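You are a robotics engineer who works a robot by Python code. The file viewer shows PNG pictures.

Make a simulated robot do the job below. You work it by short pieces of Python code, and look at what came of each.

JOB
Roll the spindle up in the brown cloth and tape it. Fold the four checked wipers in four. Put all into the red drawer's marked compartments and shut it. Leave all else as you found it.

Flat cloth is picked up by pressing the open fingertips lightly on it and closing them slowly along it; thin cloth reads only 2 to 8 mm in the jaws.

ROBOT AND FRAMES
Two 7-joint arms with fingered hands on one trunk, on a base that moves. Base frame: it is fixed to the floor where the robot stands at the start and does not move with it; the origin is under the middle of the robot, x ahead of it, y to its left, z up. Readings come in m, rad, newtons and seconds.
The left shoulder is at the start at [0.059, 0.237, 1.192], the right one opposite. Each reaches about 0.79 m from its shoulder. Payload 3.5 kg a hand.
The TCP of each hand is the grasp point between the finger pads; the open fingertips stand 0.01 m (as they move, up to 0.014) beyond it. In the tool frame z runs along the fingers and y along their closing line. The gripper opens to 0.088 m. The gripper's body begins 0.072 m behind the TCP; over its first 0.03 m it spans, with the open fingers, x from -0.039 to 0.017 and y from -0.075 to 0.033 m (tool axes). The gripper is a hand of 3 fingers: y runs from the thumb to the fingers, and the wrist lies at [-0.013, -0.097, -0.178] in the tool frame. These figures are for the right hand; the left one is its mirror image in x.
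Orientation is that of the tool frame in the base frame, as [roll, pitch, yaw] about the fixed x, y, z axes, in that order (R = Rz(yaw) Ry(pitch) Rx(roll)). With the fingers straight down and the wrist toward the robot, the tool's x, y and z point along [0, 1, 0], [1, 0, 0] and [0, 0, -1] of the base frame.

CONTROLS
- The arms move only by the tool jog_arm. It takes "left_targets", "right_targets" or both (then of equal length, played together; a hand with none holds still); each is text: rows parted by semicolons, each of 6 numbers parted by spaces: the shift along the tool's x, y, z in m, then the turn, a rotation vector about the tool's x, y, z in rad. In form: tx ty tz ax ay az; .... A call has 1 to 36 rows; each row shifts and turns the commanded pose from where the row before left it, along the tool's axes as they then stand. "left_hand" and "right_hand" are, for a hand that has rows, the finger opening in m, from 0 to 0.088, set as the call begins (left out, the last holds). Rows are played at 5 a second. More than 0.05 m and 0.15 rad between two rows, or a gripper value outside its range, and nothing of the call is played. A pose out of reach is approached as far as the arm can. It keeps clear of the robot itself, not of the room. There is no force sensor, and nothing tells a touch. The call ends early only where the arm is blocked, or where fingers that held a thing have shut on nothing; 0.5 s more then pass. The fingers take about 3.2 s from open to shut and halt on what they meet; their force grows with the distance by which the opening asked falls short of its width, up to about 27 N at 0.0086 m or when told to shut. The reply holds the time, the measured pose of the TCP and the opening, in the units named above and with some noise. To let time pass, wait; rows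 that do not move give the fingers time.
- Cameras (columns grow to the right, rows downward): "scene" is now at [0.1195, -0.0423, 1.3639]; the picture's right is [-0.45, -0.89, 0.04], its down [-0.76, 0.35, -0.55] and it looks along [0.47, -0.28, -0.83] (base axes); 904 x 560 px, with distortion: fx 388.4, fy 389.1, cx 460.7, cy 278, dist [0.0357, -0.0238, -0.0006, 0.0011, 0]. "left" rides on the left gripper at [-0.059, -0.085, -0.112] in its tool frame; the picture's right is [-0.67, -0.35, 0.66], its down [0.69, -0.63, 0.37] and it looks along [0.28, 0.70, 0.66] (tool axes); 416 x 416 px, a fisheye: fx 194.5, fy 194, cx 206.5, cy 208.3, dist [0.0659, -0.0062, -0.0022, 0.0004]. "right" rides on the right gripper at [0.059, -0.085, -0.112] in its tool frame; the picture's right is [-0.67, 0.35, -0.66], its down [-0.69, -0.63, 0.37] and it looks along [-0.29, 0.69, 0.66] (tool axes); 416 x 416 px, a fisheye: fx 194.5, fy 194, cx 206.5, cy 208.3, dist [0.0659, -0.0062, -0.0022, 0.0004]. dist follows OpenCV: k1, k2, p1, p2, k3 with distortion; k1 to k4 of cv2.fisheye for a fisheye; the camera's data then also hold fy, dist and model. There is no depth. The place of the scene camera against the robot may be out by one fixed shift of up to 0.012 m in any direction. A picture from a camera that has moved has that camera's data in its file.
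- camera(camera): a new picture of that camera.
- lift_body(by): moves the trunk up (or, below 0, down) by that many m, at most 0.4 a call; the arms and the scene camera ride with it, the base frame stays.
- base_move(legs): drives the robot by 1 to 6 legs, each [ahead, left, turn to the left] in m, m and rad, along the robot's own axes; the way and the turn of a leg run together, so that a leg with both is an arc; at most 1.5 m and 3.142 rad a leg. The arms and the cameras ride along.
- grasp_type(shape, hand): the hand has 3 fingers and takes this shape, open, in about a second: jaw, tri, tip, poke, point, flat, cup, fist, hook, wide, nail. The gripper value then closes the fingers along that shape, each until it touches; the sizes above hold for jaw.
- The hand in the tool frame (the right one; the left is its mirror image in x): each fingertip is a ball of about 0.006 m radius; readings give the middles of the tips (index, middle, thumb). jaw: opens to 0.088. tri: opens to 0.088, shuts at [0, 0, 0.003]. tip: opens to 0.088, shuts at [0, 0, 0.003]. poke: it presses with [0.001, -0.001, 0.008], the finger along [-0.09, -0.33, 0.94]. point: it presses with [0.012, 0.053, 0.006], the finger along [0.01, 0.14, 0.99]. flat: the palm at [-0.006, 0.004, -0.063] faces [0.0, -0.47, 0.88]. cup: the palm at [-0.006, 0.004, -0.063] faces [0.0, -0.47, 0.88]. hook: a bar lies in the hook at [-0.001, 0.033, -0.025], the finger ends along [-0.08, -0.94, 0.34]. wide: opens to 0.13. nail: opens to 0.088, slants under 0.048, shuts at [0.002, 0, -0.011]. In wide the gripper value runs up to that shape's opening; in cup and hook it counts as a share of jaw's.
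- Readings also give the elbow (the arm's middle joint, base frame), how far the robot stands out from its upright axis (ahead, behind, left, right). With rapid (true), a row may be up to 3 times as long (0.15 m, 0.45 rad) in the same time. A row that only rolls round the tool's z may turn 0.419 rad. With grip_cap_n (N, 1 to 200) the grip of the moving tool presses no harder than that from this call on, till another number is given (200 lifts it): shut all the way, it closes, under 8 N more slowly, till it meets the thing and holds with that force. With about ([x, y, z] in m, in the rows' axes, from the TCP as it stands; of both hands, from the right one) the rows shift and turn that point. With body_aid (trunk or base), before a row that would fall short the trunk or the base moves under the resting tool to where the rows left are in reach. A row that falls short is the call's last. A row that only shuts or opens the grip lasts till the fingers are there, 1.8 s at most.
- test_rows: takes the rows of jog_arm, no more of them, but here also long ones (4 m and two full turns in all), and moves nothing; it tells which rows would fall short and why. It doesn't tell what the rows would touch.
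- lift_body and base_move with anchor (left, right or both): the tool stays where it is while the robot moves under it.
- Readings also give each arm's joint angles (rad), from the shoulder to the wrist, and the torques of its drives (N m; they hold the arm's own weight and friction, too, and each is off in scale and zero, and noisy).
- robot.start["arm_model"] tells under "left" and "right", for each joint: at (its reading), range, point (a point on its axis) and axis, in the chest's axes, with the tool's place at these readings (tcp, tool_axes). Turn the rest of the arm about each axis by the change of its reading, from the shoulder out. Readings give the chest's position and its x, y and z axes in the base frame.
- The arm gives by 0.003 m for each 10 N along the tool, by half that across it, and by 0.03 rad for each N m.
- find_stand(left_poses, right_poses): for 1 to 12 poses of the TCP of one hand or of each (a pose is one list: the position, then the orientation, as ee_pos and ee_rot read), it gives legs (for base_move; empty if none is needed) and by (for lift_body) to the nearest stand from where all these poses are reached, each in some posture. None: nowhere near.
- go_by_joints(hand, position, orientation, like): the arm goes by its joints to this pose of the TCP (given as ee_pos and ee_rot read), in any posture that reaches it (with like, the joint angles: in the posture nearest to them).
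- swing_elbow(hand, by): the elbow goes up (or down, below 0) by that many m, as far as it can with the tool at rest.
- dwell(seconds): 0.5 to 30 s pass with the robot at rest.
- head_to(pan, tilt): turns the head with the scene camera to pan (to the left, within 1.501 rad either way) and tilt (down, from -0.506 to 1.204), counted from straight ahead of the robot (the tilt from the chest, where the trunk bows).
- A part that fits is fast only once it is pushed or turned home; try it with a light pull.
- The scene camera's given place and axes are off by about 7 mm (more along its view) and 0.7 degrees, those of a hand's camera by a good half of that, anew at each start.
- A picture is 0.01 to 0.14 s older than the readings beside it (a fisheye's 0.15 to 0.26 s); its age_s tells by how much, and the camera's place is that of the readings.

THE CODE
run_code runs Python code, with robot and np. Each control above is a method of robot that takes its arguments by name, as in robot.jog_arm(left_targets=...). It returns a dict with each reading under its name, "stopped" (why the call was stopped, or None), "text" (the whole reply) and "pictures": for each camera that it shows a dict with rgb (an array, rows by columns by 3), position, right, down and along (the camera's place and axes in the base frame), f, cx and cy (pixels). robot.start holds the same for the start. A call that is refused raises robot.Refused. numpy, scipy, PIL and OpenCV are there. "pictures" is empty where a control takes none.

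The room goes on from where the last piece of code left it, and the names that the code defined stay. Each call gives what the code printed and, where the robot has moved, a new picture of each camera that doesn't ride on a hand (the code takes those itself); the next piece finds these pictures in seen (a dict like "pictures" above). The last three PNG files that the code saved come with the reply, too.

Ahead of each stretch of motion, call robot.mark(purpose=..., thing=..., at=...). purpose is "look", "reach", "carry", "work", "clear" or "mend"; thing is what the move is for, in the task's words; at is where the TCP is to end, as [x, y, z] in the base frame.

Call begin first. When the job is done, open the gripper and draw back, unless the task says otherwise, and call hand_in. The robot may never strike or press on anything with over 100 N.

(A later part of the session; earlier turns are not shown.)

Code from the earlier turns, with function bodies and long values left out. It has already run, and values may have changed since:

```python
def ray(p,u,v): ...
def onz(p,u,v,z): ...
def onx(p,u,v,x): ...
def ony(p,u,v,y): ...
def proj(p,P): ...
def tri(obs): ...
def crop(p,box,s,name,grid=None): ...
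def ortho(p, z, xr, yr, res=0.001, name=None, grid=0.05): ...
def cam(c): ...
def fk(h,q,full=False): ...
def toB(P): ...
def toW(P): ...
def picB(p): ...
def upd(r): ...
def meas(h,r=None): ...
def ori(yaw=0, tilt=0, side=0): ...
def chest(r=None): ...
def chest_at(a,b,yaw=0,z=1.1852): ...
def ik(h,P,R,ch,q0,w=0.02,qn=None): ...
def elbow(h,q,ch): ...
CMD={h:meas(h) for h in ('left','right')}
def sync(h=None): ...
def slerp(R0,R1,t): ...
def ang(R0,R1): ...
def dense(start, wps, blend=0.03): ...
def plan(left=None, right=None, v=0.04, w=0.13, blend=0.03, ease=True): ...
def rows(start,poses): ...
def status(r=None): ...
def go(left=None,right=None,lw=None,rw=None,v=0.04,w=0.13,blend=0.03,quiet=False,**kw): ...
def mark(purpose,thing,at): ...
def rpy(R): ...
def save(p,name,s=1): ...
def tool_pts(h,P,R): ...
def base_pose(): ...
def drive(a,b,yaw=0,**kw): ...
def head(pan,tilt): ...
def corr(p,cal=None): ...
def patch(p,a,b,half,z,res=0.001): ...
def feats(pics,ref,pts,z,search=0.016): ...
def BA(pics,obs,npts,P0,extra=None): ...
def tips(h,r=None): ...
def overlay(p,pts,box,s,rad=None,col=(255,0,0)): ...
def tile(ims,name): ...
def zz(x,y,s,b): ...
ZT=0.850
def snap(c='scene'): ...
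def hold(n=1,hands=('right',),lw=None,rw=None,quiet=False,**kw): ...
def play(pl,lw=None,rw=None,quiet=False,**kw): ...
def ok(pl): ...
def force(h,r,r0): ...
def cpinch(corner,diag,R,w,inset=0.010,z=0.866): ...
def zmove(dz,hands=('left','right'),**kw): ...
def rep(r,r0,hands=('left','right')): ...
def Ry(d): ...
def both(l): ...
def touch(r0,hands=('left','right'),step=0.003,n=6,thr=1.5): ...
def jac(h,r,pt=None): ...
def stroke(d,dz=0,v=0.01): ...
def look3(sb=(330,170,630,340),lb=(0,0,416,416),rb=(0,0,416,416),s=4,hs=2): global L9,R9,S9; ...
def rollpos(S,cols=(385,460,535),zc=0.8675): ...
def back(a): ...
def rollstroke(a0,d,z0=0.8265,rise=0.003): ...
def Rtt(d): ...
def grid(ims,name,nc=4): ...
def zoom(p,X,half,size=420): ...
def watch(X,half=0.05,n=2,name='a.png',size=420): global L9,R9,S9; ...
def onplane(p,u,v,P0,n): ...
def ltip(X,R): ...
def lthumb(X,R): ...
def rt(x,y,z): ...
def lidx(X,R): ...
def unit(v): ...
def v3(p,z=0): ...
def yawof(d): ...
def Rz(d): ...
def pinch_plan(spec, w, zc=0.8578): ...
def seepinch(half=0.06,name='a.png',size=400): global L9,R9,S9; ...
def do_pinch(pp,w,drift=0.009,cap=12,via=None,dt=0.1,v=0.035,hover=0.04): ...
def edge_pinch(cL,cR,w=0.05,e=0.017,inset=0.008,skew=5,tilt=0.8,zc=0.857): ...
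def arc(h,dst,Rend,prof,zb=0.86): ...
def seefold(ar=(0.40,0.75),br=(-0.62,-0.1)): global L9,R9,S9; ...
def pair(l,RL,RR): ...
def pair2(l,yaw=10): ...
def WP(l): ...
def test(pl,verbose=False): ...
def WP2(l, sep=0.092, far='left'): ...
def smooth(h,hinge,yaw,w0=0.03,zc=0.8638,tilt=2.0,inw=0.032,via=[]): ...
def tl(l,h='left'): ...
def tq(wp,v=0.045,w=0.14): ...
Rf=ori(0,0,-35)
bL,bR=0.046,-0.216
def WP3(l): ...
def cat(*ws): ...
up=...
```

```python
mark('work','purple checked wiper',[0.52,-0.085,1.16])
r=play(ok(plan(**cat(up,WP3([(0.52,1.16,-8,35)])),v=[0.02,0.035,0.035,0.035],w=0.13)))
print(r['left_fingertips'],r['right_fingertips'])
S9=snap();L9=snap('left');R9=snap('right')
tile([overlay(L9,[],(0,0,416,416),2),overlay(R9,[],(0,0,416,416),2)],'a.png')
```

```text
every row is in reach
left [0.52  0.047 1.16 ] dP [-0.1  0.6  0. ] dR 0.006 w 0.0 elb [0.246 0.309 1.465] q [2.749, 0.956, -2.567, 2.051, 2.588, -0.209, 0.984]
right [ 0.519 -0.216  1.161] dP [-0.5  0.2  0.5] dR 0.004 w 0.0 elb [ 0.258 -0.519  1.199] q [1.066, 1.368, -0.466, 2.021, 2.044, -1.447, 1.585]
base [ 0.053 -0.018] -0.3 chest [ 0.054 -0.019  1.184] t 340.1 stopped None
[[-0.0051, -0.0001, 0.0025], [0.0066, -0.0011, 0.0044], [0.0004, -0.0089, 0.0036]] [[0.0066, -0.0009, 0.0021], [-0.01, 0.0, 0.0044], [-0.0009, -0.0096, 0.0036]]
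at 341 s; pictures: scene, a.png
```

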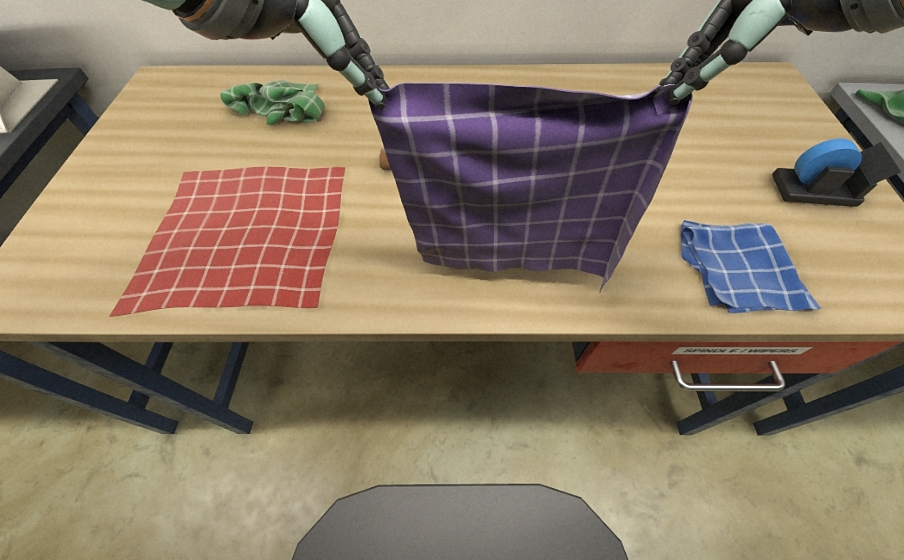

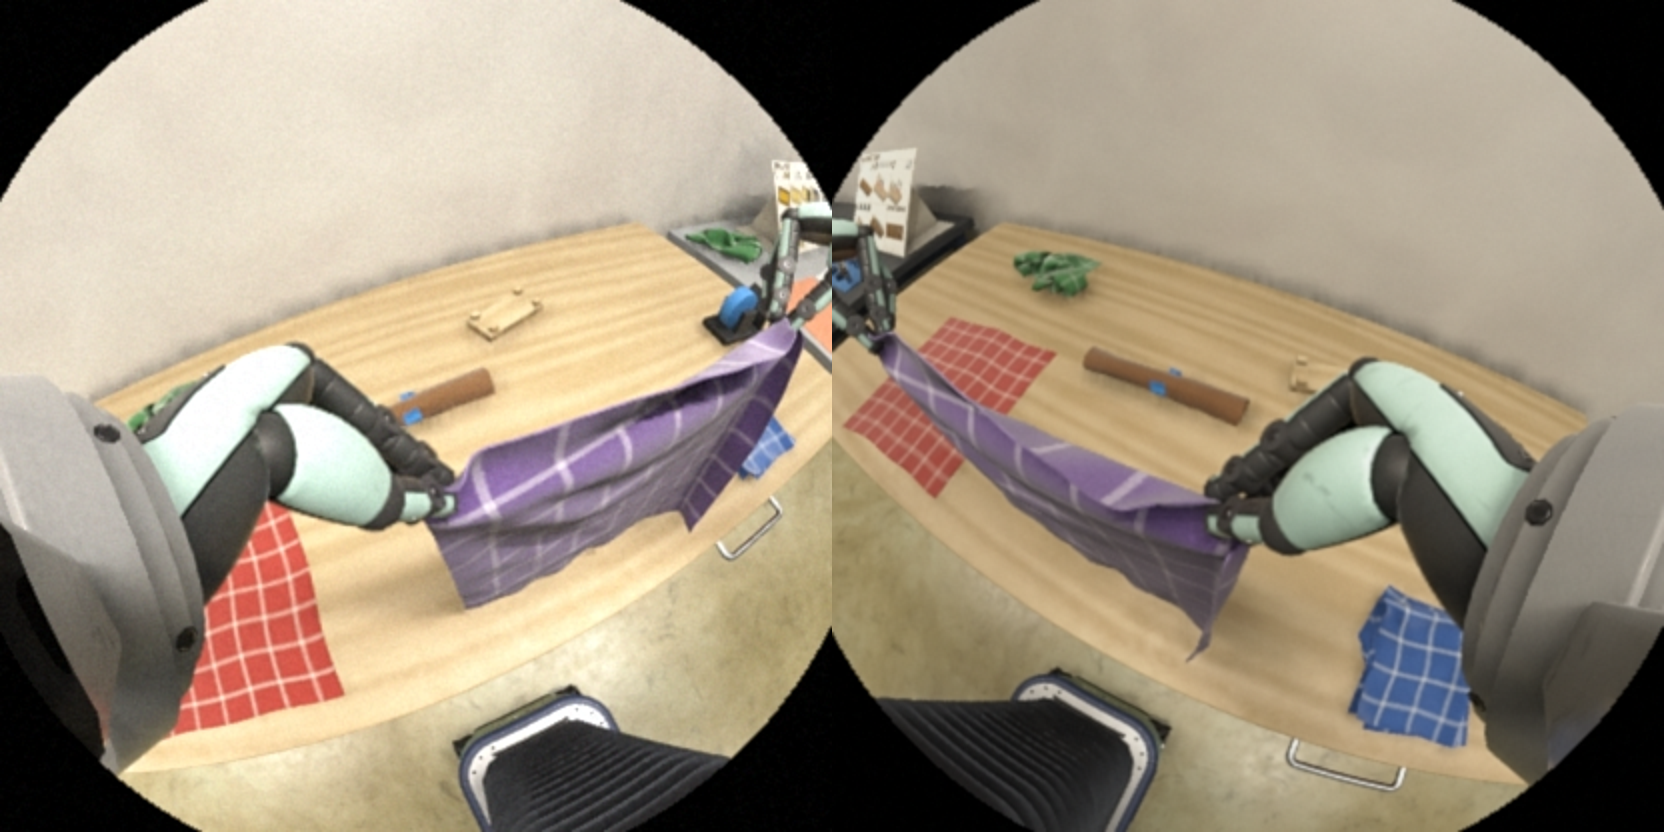

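```python
S9=snap();L9=snap('left');R9=snap('right')
Pr=meas('right')[0]; X=np.array([0.51,-0.22,0.90])
grid([zoom(S9,Pr+[0,0,-0.02],0.06,500),zoom(L9,Pr+[0,0,-0.02],0.06,500),zoom(R9,Pr+[0,0,-0.02],0.06,500),zoom(S9,X,0.07,500),zoom(L9,X,0.07,500),zoom(R9,X,0.07,500)],'a.png',3)
```

```text
at 342 s; pictures: a.png
```

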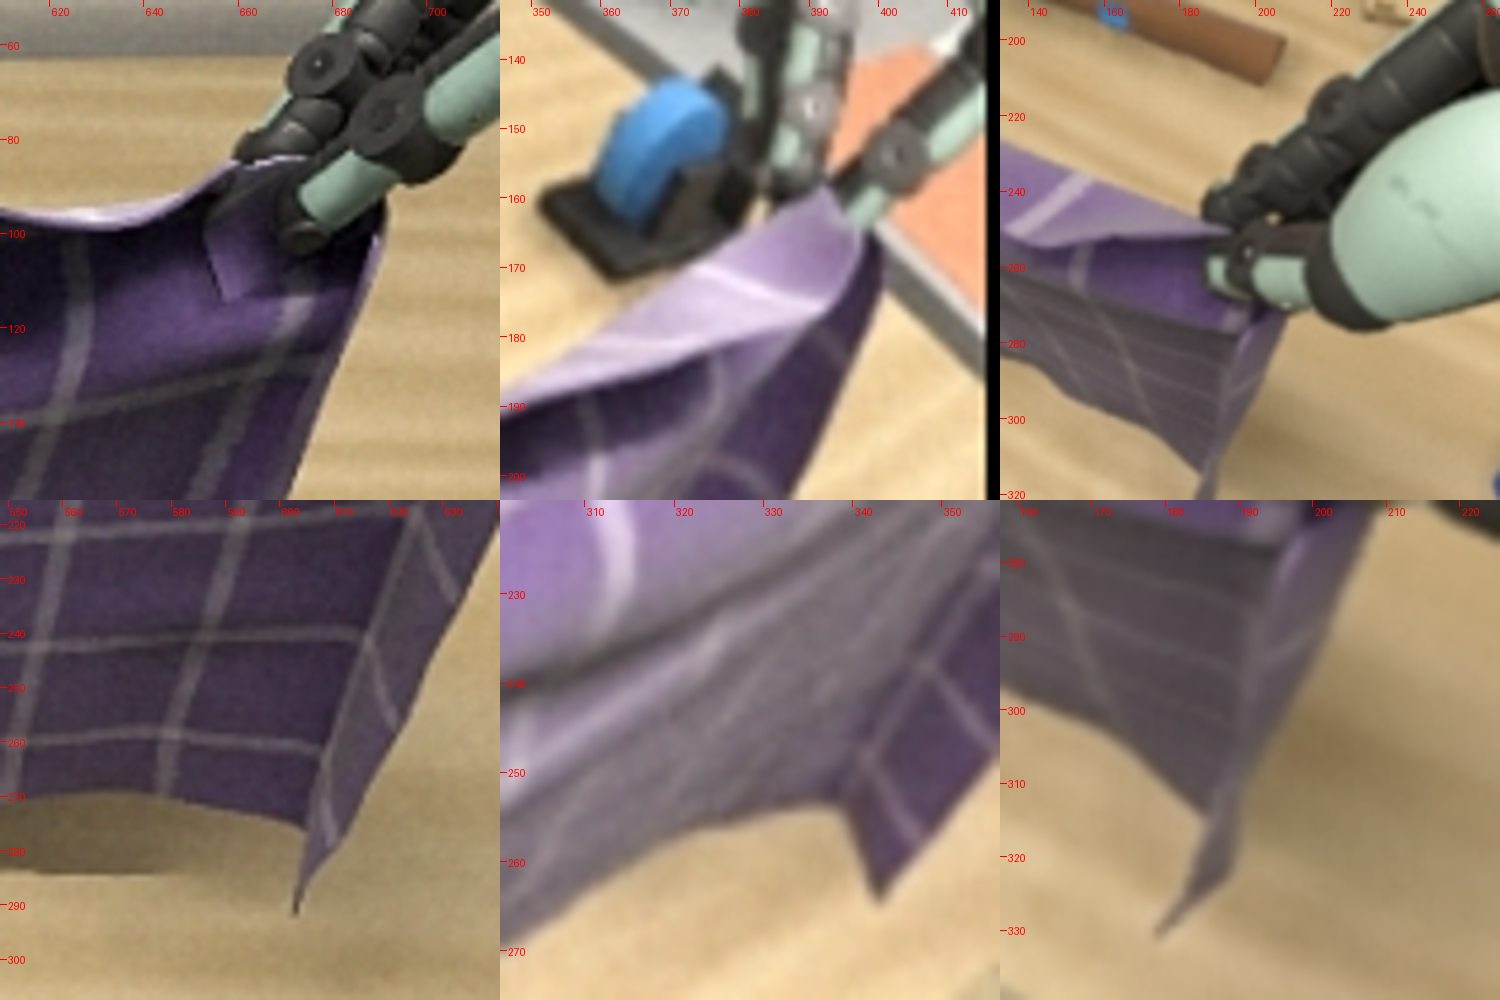

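```python
for n,o in [('7 fold',((608.5,261),(341,248))),('7 edge',((610.5,279),(347,258.5))),('6 fold',((616,241),(348.5,237.5))),('6 edge',((621.5,258),(356,247.5))),('tip',((603,292),(343,265)))]:
    print(n,tri([(S9,*o[0]),(L9,*o[1])]))
print('2 fold',onx(S9,673.5,130,0.52),'top left',meas('left')[0],'right',Pr)
for u,v in [(403,120),(450,118),(497,125),(540,130),(583,133),(623,137),(662,130)]: print(onx(S9,u,v,0.52).round(3))
```

```text
7 fold (array([ 0.491, -0.224,  0.931]), [0.0004, 0.0004])
7 edge (array([ 0.464, -0.223,  0.927]), [0.0001, 0.0001])
6 fold (array([ 0.494, -0.223,  0.971]), [0.0011, 0.0011])
6 edge (array([ 0.469, -0.225,  0.969]), [0.0008, 0.0008])
tip (array([ 0.458, -0.219,  0.905]), [0.0007, 0.0007])
2 fold [ 0.52  -0.237  1.113] top left [0.52  0.047 1.16 ] right [ 0.519 -0.216  1.161]
[0.52  0.027 1.13 ]
[ 0.52  -0.017  1.131]
[ 0.52  -0.063  1.123]
[ 0.52  -0.106  1.116]
[ 0.52  -0.149  1.112]
[ 0.52  -0.19   1.106]
[ 0.52  -0.226  1.113]
at 342 s; pictures: none, as the robot has not moved
```

```python
bL,bR=0.050,-0.218
def WP3(l):
    return dict(left=[([a,bL,z],ori(0,t,-s)) for a,z,t,s,y in l],right=[([a,bR,z],ori(y,t,s)) for a,z,t,s,y in l])
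mark('work','purple checked wiper',[0.50,-0.085,0.872])
r=play(ok(plan(**WP3([(0.39,1.14,-24,35,10),(0.40,0.92,-26,35,20),(0.44,0.873,-28,33,22),(0.50,0.870,-28,32,22)]),v=[0.04,0.04,0.022,0.02],blend=0.03)))
print(r['left_fingertips'],r['right_fingertips'])
S9=snap();L9=snap('left');R9=snap('right')
tile([overlay(L9,[],(100,116,400,416),2.6),overlay(R9,[],(16,116,316,416),2.6)],'a.png')
crop(S9,(380,260,680,430),4,'b.png',20)
```

```text
every row is in reach
left [0.499 0.05  0.871] dP [-0.8  0.2  0.9] dR 0.004 w 0.0 elb [0.395 0.288 1.287] q [1.943, 0.721, -2.402, 1.838, 1.073, -0.072, 2.264]
right [ 0.498 -0.217  0.871] dP [-1.5  1.1  1.2] dR 0.006 w 0.0 elb [ 0.275 -0.473  1.058] q [0.747, 0.97, -0.712, 1.644, 1.951, -1.484, 0.941]
base [ 0.053 -0.018] -0.3 chest [ 0.055 -0.019  1.184] t 346.1 stopped None
[[-0.0051, -0.0001, 0.0025], [0.0066, -0.0011, 0.0044], [0.0004, -0.0089, 0.0036]] [[0.0066, -0.0009, 0.0021], [-0.01, 0.0, 0.0044], [-0.0009, -0.0096, 0.0036]]
at 347 s; pictures: scene, a.png, b.png
```

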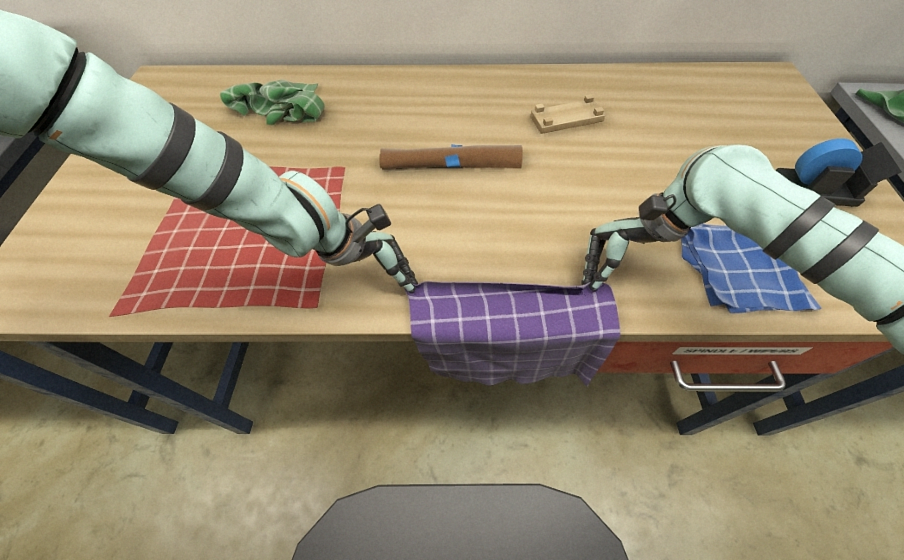

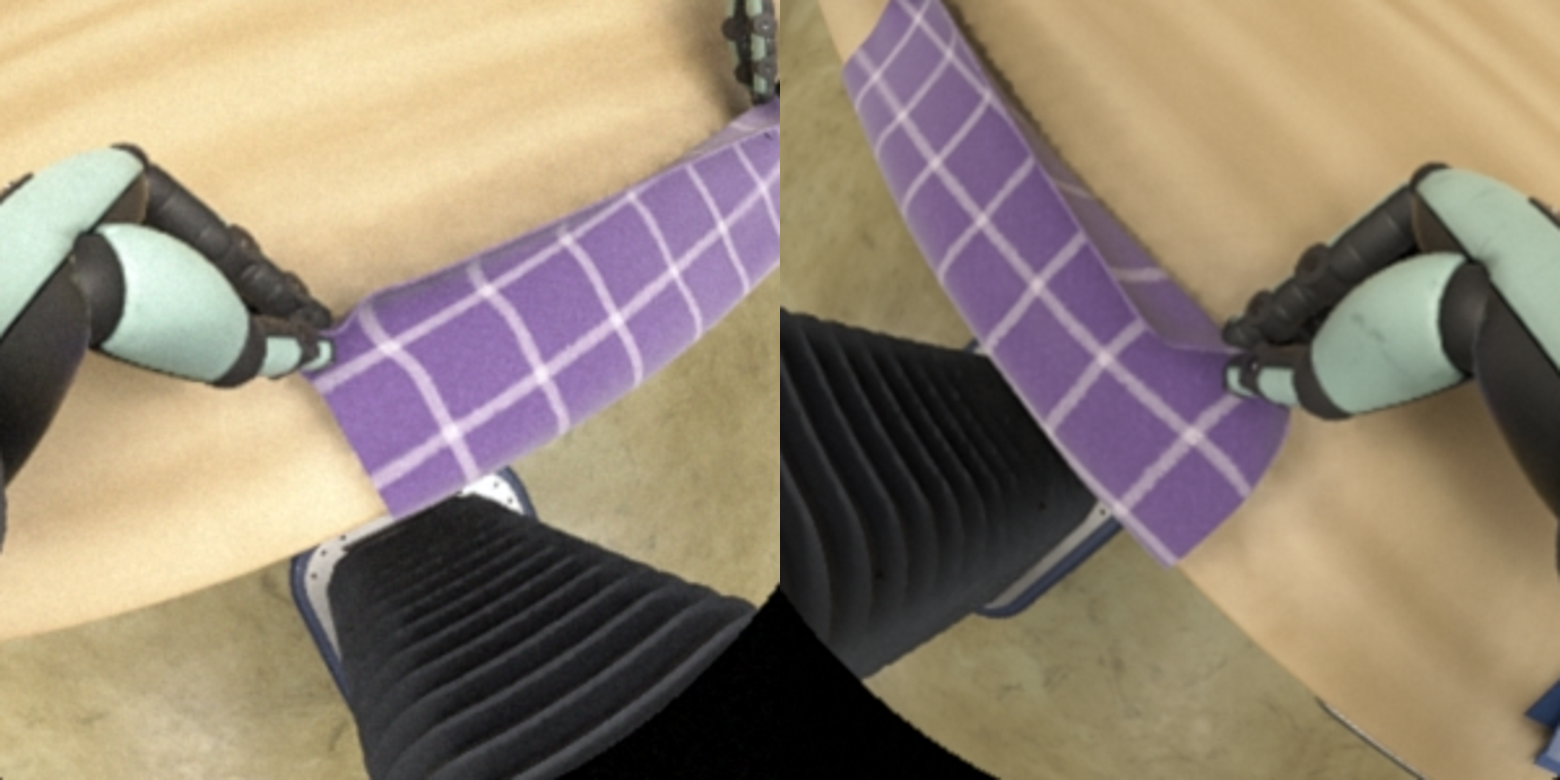

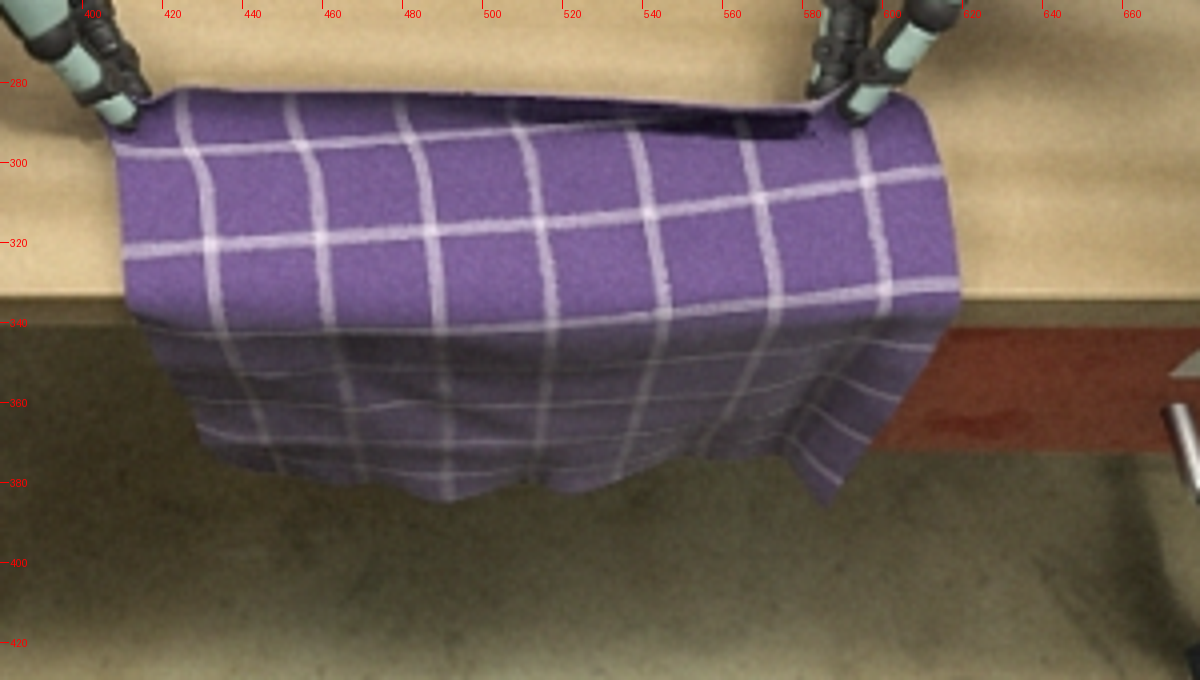

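```python
mark('work','purple checked wiper',[0.727,-0.085,0.868])
wp=dict(left=[([0.62,bL,0.872],ori(0,-14,-33)),([0.735,bL,0.872],ori(0,2,-33))],right=[([0.608,bR,0.869],ori(15,-14,28)),([0.72,bR,0.866],ori(8,2,22))])
r=play(ok(plan(**wp,v=0.028)))
seefold((0.40,0.80),(-0.32,0.14))
```

```text
every row is in reach
left [0.735 0.05  0.873] dP [-0.5 -0.3  1. ] dR 0.011 w 0.0 elb [0.415 0.235 1.19 ] q [1.684, 0.456, -2.358, 0.92, 0.955, 0.178, 2.087]
right [ 0.72  -0.217  0.866] dP [-0.5  0.9  0.3] dR 0.003 w 0.0 elb [ 0.346 -0.376  1.046] q [0.967, 0.616, -0.607, 0.979, 1.438, -0.962, 0.457]
base [ 0.053 -0.018] -0.3 chest [ 0.056 -0.019  1.184] t 349.8 stopped None
at 350 s; pictures: scene, b.png, c.png
```

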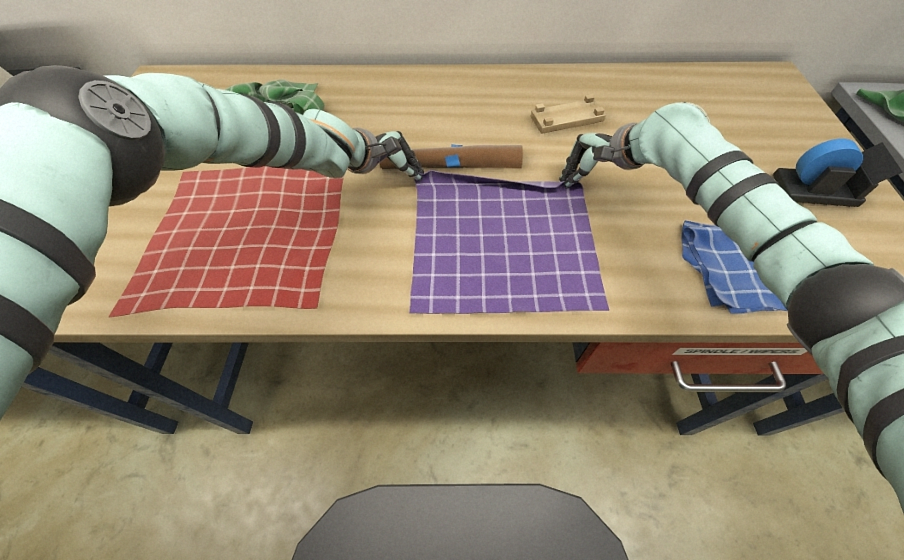

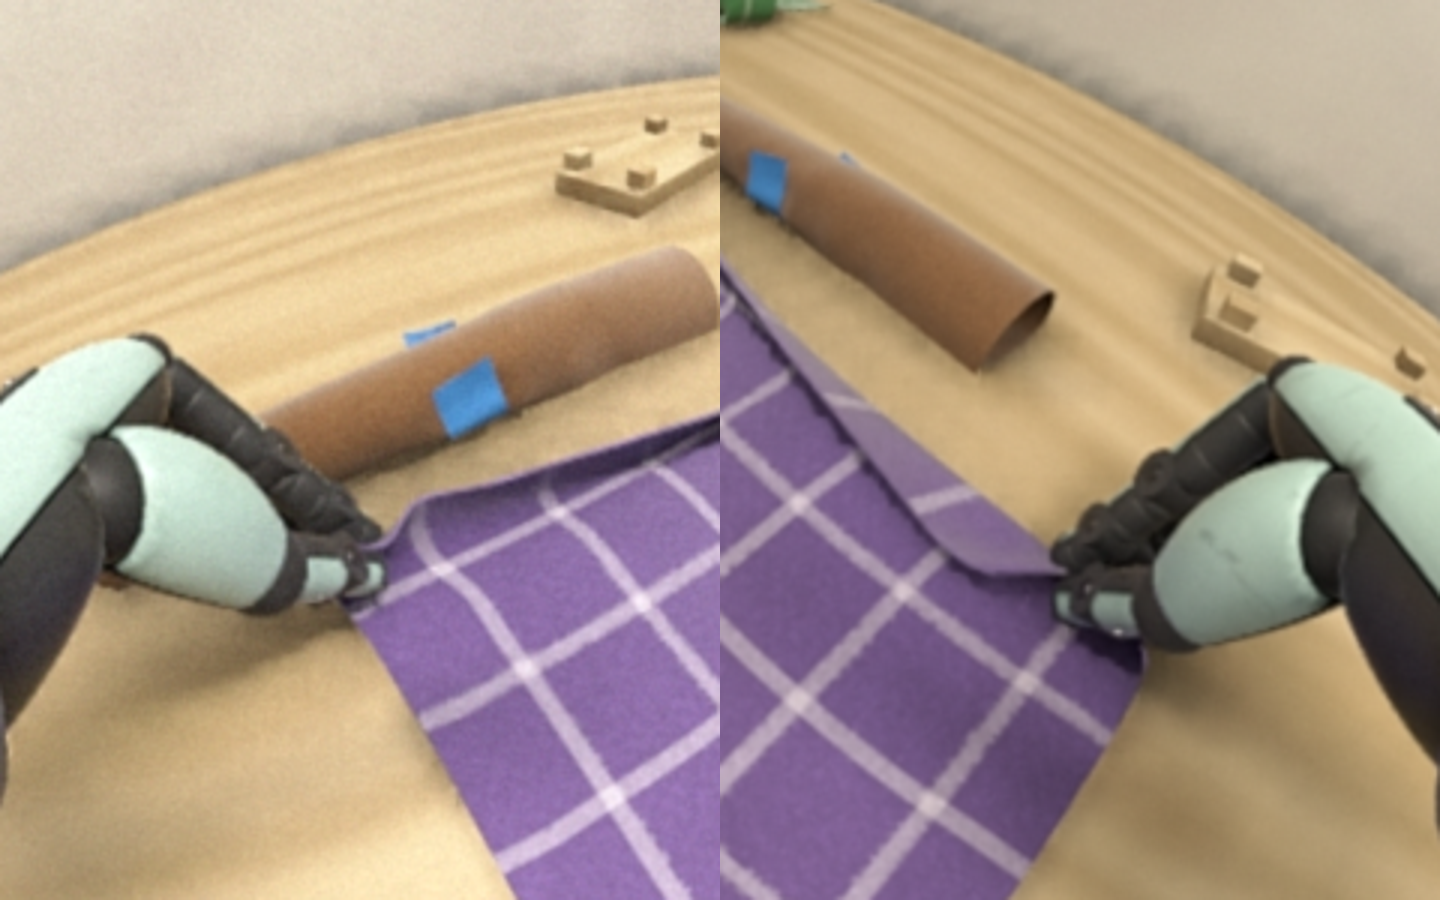

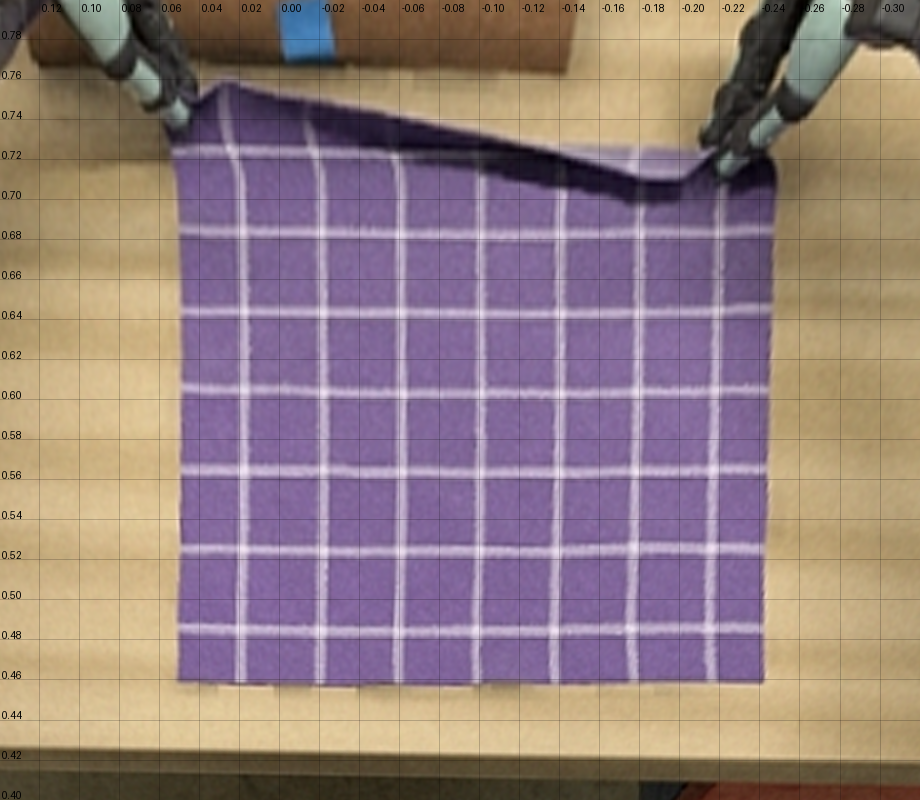

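```python
mark('mend','purple checked wiper',[0.70,-0.235,0.905])
P,R=CMD['right']
play({'right':[(P+[0.0022*i,0,0.0012*i],R) for i in range(1,5)]},rw=0.024,quiet=True)
r=go(right=[(P+[0.008,-0.006,0.03],R),([0.705,-0.24,0.908],ori(14,14,12))],v=0.02)
S9=snap();L9=snap('left');R9=snap('right')
X=np.array([0.715,-0.21,0.865])
tile([zoom(S9,X,0.055,590),zoom(L9,X,0.055,590),zoom(R9,X,0.055,590)],'a.png')
```

```text
left [0.736 0.051 0.873] dP [0.9 0.5 0.5] dR 0.005 w 0.0 elb [0.415 0.236 1.188] q [1.674, 0.459, -2.339, 0.916, 0.956, 0.166, 2.068]
right [ 0.705 -0.241  0.908] dP [ 0.3 -0.7  0.5] dR 0.002 w 0.0252 elb [ 0.314 -0.424  1.044] q [0.85, 0.771, -0.585, 1.323, 1.241, -0.869, 0.48]
base [ 0.053 -0.018] -0.3 chest [ 0.055 -0.019  1.184] t 352.4 stopped None
at 352 s; pictures: scene, a.png
```

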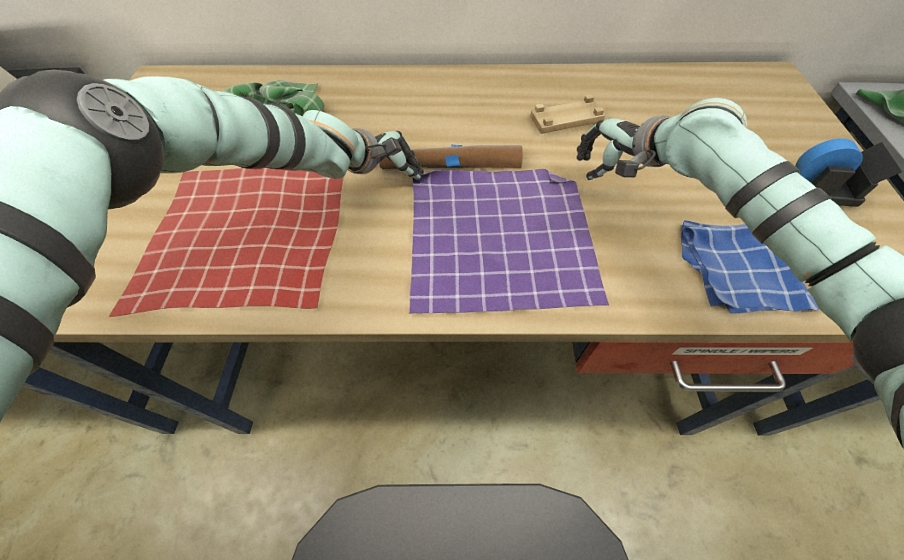

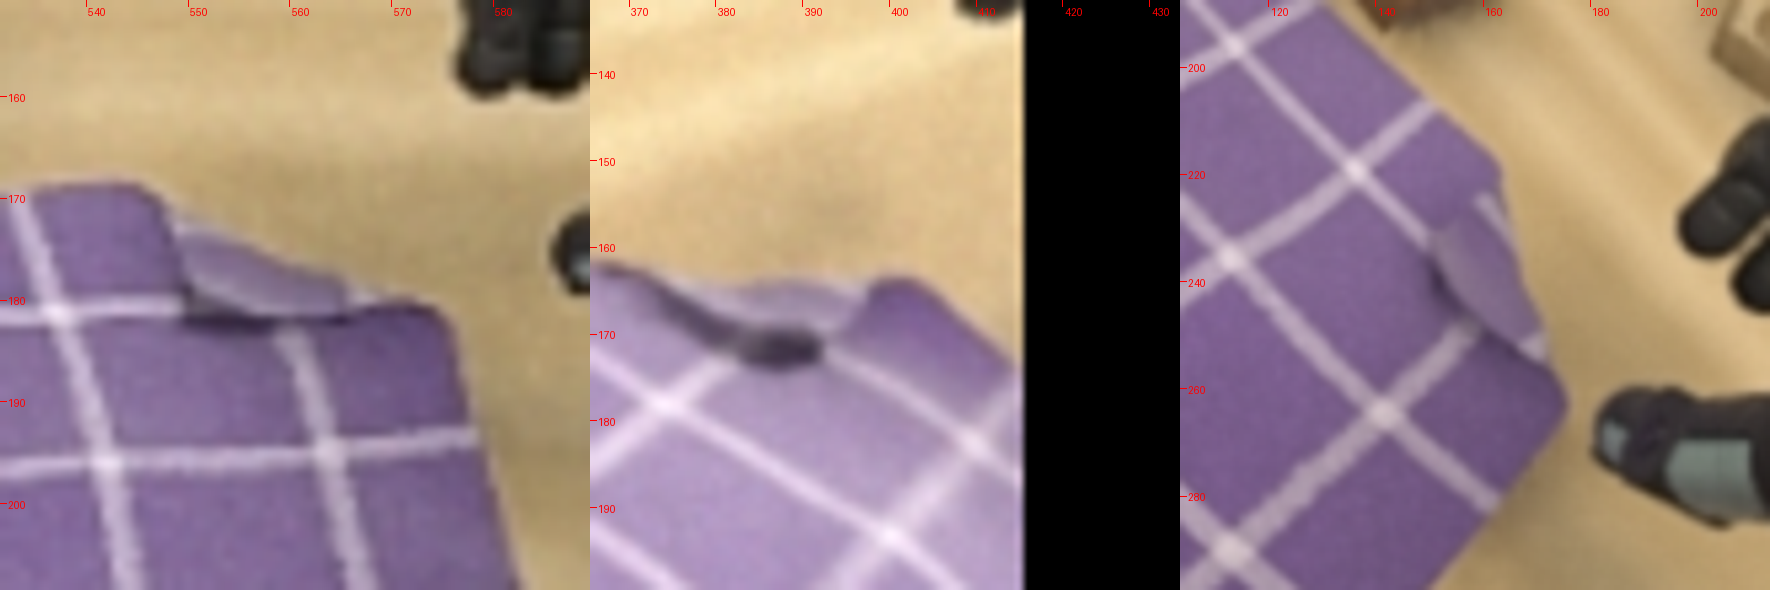

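```python
print('tip',tri([(S9,555,180.5),(L9,388,168),(R9,154,243)]))
print('hingeL',tri([(S9,545.5,168.5),(R9,163,218)]))
print('hingeR',tri([(S9,575,181),(L9,402,163.5),(R9,175.5,263)]))
print('line top edge',tri([(S9,549,173),(R9,159.5,224)]))
print('line side edge',tri([(S9,566,180.5),(R9,169,252)]))
print('cross',tri([(S9,563.5,195),(L9,400,193),(R9,141,264.5)]))
print('cross2',tri([(S9,537.5,181),(L9,374,178),(R9,136,219)]))
ortho(S9,ZT+0.002,(0.66,0.78),(-0.28,-0.14),0.0002,'c.png',0.01);
```

```text
tip (array([ 0.726, -0.203,  0.853]), [0.0016, 0.0037, 0.0044])
hingeL (array([ 0.756, -0.188,  0.856]), [0.0002, 0.0002])
hingeR (array([ 0.72 , -0.236,  0.857]), [0.0004, 0.001, 0.0013])
line top edge (array([ 0.742, -0.192,  0.858]), [0.0001, 0.0001])
line side edge (array([ 0.728, -0.222,  0.852]), [0.0, 0.0])
cross (array([ 0.702, -0.213,  0.834]), [0.0065, 0.0058, 0.002])
cross2 (array([ 0.73, -0.17,  0.85]), [0.0006, 0.001, 0.0011])
at 352 s; pictures: c.png
```

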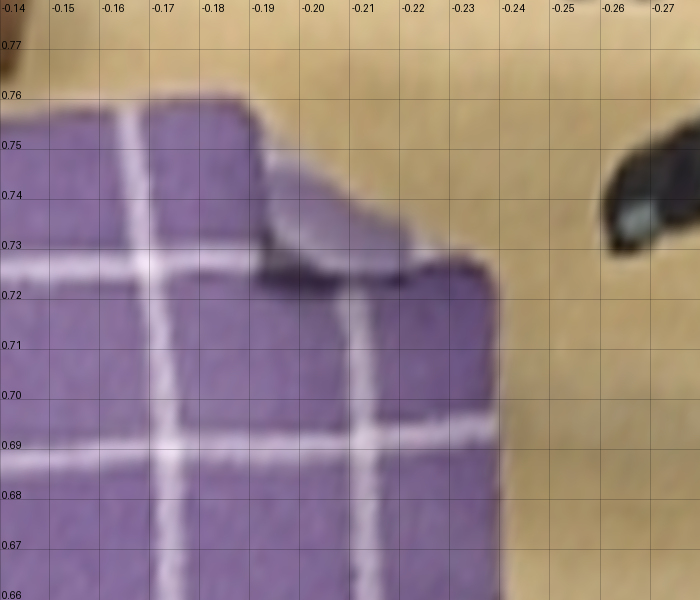

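```python
def avg(cam,n=6):
    ps=[snap(cam) for i in range(n)]
    p=dict(ps[-1]); p['rgb']=np.clip(np.mean([q['rgb'].astype(float) for q in ps],0),0,255).astype(np.uint8); return p
S9=avg('scene',4);L9=avg('left',4);R9=avg('right',4)
def gam(p,g=0.7):
    q=dict(p); q['rgb']=(255*(p['rgb']/255.)**g).astype(np.uint8); return q
X=np.array([0.728,-0.205,0.858])
tile([zoom(gam(p),X,0.035,590) for p in (S9,L9,R9)],'a.png')
for z in (0.853,0.858,0.863,0.868):
    Y=onz(S9,549.5,181,z); print(z,Y,proj(L9,Y),proj(R9,Y))
```

```text
0.853 [ 0.726 -0.192  0.853] [[384.91  173.237]] [[148.939 232.246]]
0.858 [ 0.721 -0.19   0.858] [[388.738 172.608]] [[146.561 230.603]]
0.863 [ 0.716 -0.188  0.863] [[392.711 171.957]] [[144.026 228.844]]
0.868 [ 0.711 -0.187  0.868] [[396.834 171.283]] [[141.321 226.956]]
at 352 s; pictures: a.png
```

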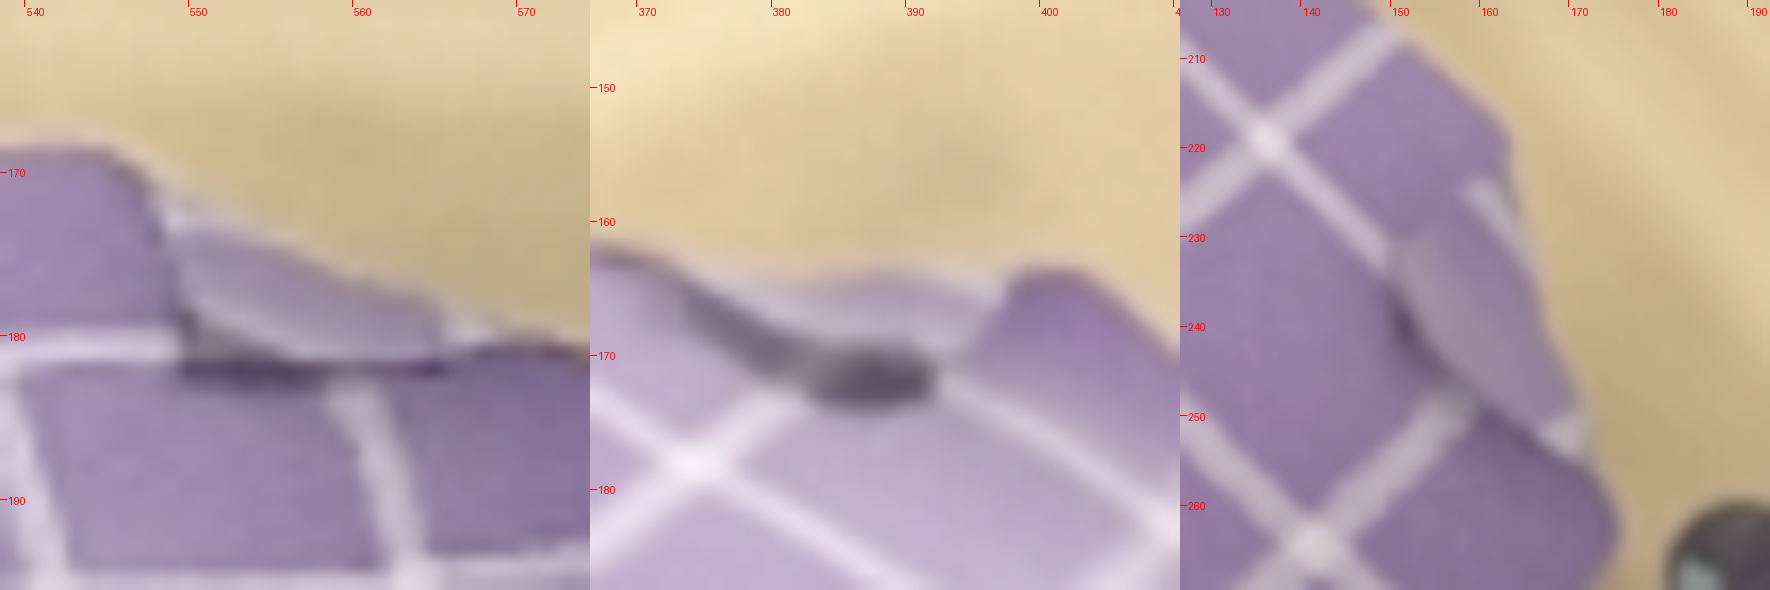

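```python
mark('mend','purple checked wiper',[0.715,-0.195,0.861])
smooth('right',(0.739,-0.210),-36,w0=0.024,zc=0.8602,tilt=2.0,inw=0.036)
S9=snap();L9=snap('left');R9=snap('right')
X=np.array([0.735,-0.21,0.858])
tile([zoom(p,X,0.06,590) for p in (S9,L9,R9)],'a.png')
```

```text
every row is in reach
right cmd 0.8602 meas 0.8611 F [-2.4  0.6  2.3] dt [-1.17  1.54 -0.43 -0.29 -0.11  0.13  0.  ] [0.003 0.003 0.002]
right cmd 0.8602 meas 0.8601 F [-1.3  0.3  0.6] dt [ 0.27  2.1  -0.63  0.09 -0.04  0.1   0.01] [0.002 0.003 0.002]
at 360 s; pictures: scene, a.png
```

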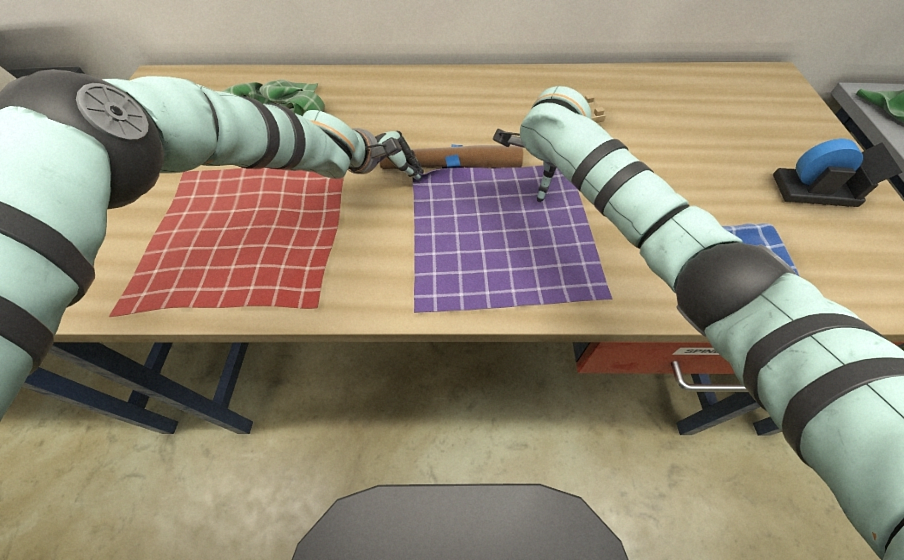

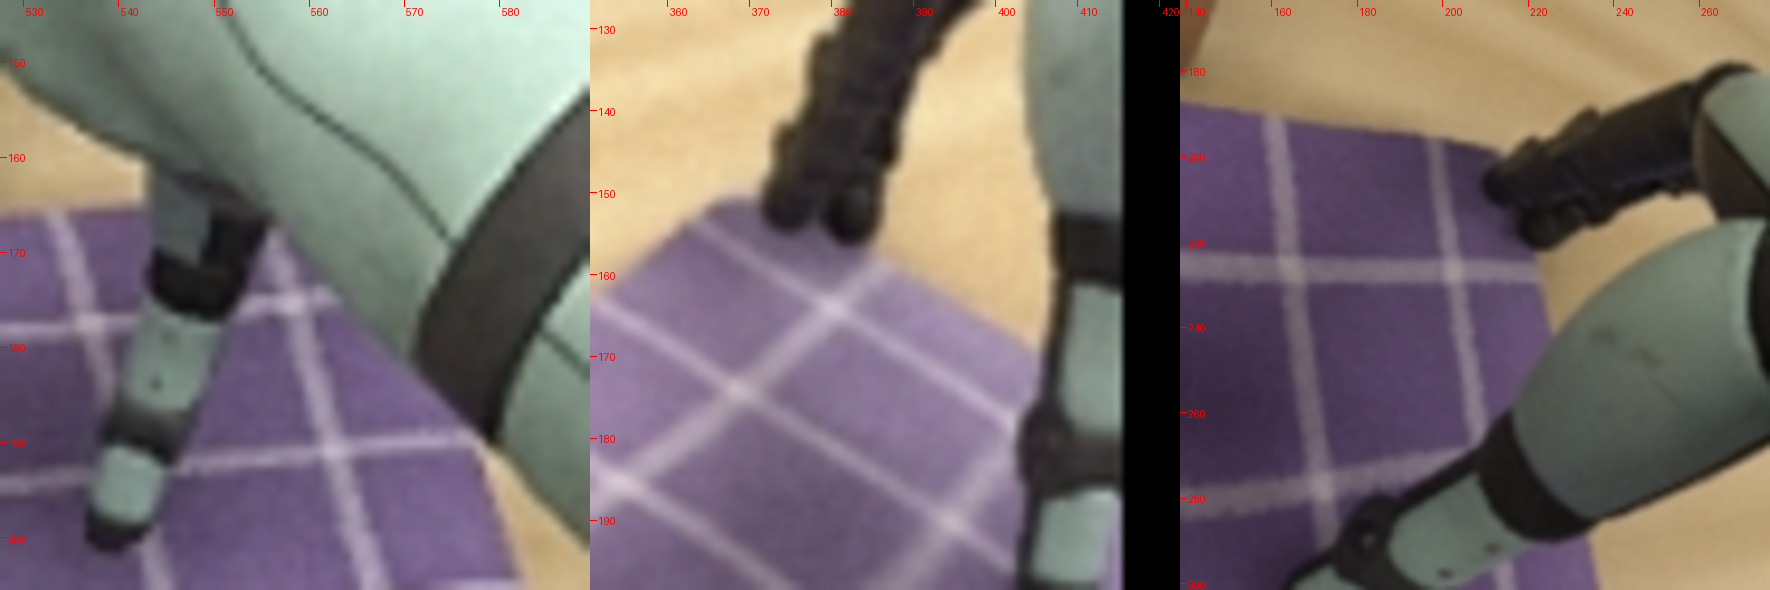

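```python
mark('reach','purple checked wiper',[0.61,-0.1,0.91])
PL,RL=CMD['left'];PR,RR=CMD['right']
play({'left':[(PL+[0.001*i,0.001*i,0.0012*i],RL) for i in range(1,4)],'right':[(PR+[0,0,0.004*i],RR) for i in range(1,4)]},lw=0.05,rw=0.05,quiet=True)
wp=dict(left=[(PL+[0.002,0.015,0.04],RL),([0.66,0.05,0.925],ori(-8,-4,-12)),([0.61,0.03,0.915],ori(-10,1.2))],right=[(PR+[0,0,0.04],RR),([0.66,-0.22,0.925],ori(-8,1)),([0.615,-0.225,0.915],ori(10,1.2))])
r=play(ok(plan(**wp,v=[0.02,0.035,0.035])))
seefold((0.40,0.80),(-0.32,0.14))
```

```text
left hand would fall short: row 6, 7 (row 6: joint 3, 7 at its end (1 is at the shoulder); short by 0.011 m and 0.07 rad; another posture of the arm reaches the last pose; with body_aid the robot looks for a place from which the rows are in reach)
Traceback (most recent call last):
  File "code134", line 6, in <module>
    r=play(ok(plan(**wp,v=[0.02,0.035,0.035])))
           ~~^^^^^^^^^^^^^^^^^^^^^^^^^^^^^^^^^
  File "code19", line 19, in ok
    if 'every row is in reach' not in r['text']: raise RuntimeError('not in reach')
                                                 ^^^^^^^^^^^^^^^^^^^^^^^^^^^^^^^^^^
RuntimeError: not in reach
at 361 s; pictures: scene
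```

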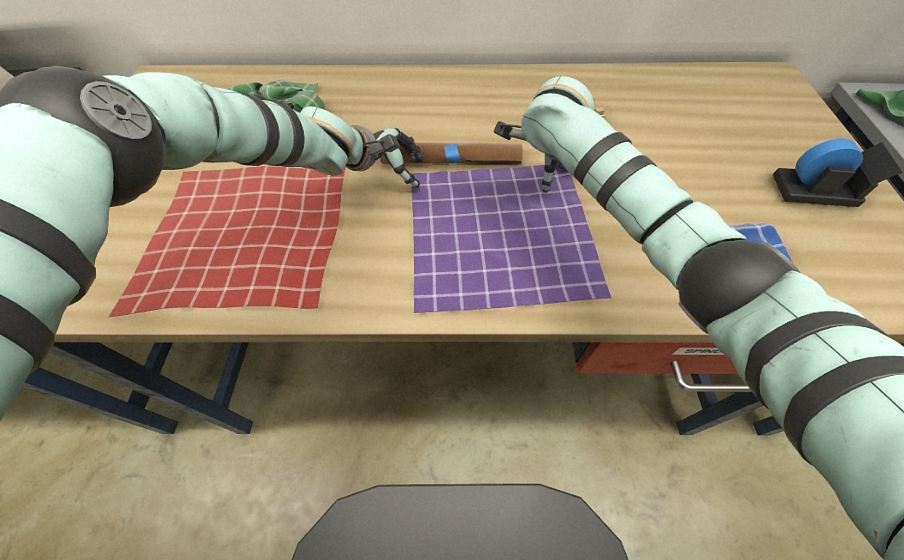

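```python
status()
PL,RL=CMD['left'];PR,RR=CMD['right']
mark('reach','purple checked wiper',[0.61,-0.1,0.92])
wp=dict(left=[(PL+[-0.004,0.008,0.03],RL),([0.70,0.065,0.945],ori(-5,0,-26))],right=[(PR+[0,0,0.03],RR),([0.615,-0.228,0.915],ori(10,1.2))])
r=play(ok(plan(**wp,v=[0.02,0.035])))
q0=np.array(r['left_joint angles'])
qn=np.array([0.9,0.7,-0.6,1.7,1.2,-1.5,1.2])
q1,e1,e2=ik('left',[0.61,0.03,0.925],ori(-10,1.2),chest(),qn); print(q1.round(2),e1,e2)
ch=chest()
for s in np.linspace(0,1,7):
    p,R=fk('left',q0+(q1-q0)*s); print((ch[0]+ch[1]@p).round(3),(ch[1]@R)[:,2].round(2))
S9=snap(); ortho(S9,ZT+0.002,(0.40,0.86),(-0.32,0.16),0.0005,'c.png',0.02);
```

```text
left [0.739 0.054 0.876] dP [0.8 0.6 0.3] dR 0.005 w 0.051 elb [0.415 0.235 1.19 ] q [1.684, 0.454, -2.368, 0.902, 0.951, 0.19, 2.087]
right [ 0.722 -0.198  0.872] dP [ 0.7 -1.2 -0.1] dR 0.003 w 0.0543 elb [ 0.375 -0.28   1.048] q [1.1, 0.314, -0.592, 0.929, 0.681, -1.676, 1.7]
base [ 0.053 -0.018] -0.3 chest [ 0.055 -0.019  1.184] t 360.6 stopped None
every row is in reach
left [0.7   0.066 0.946] dP [-0.4  1.   1.2] dR 0.006 w 0.0507 elb [0.402 0.241 1.29 ] q [1.988, 0.56, -2.513, 1.271, 0.932, 0.147, 2.135]
right [ 0.615 -0.229  0.916] dP [-0.3 -1.4  0.6] dR 0.004 w 0.0504 elb [ 0.292 -0.427  1.021] q [0.742, 0.749, -0.503, 1.752, 1.098, -1.562, 1.018]
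base [ 0.053 -0.018] -0.3 chest [ 0.055 -0.019  1.185] t 363.0 stopped None
[ 1.    0.48 -0.78  1.65  1.01 -1.72  1.39] 6.433585722476815e-06 6.973449490801043e-05
[0.698 0.067 0.948] [-0.03 -0.44 -0.9 ]
[0.66  0.009 0.894] [-0.05 -0.38 -0.92]
[ 0.625 -0.038  0.87 ] [-0.05 -0.32 -0.94]
[ 0.602 -0.066  0.872] [-0.03 -0.27 -0.96]
[ 0.595 -0.068  0.889] [ 0.   -0.21 -0.98]
[ 0.601 -0.036  0.91 ] [ 0.03 -0.12 -0.99]
[0.61  0.03  0.925] [ 0.02 -0.   -1.  ]
at 363 s; pictures: scene, c.png
```

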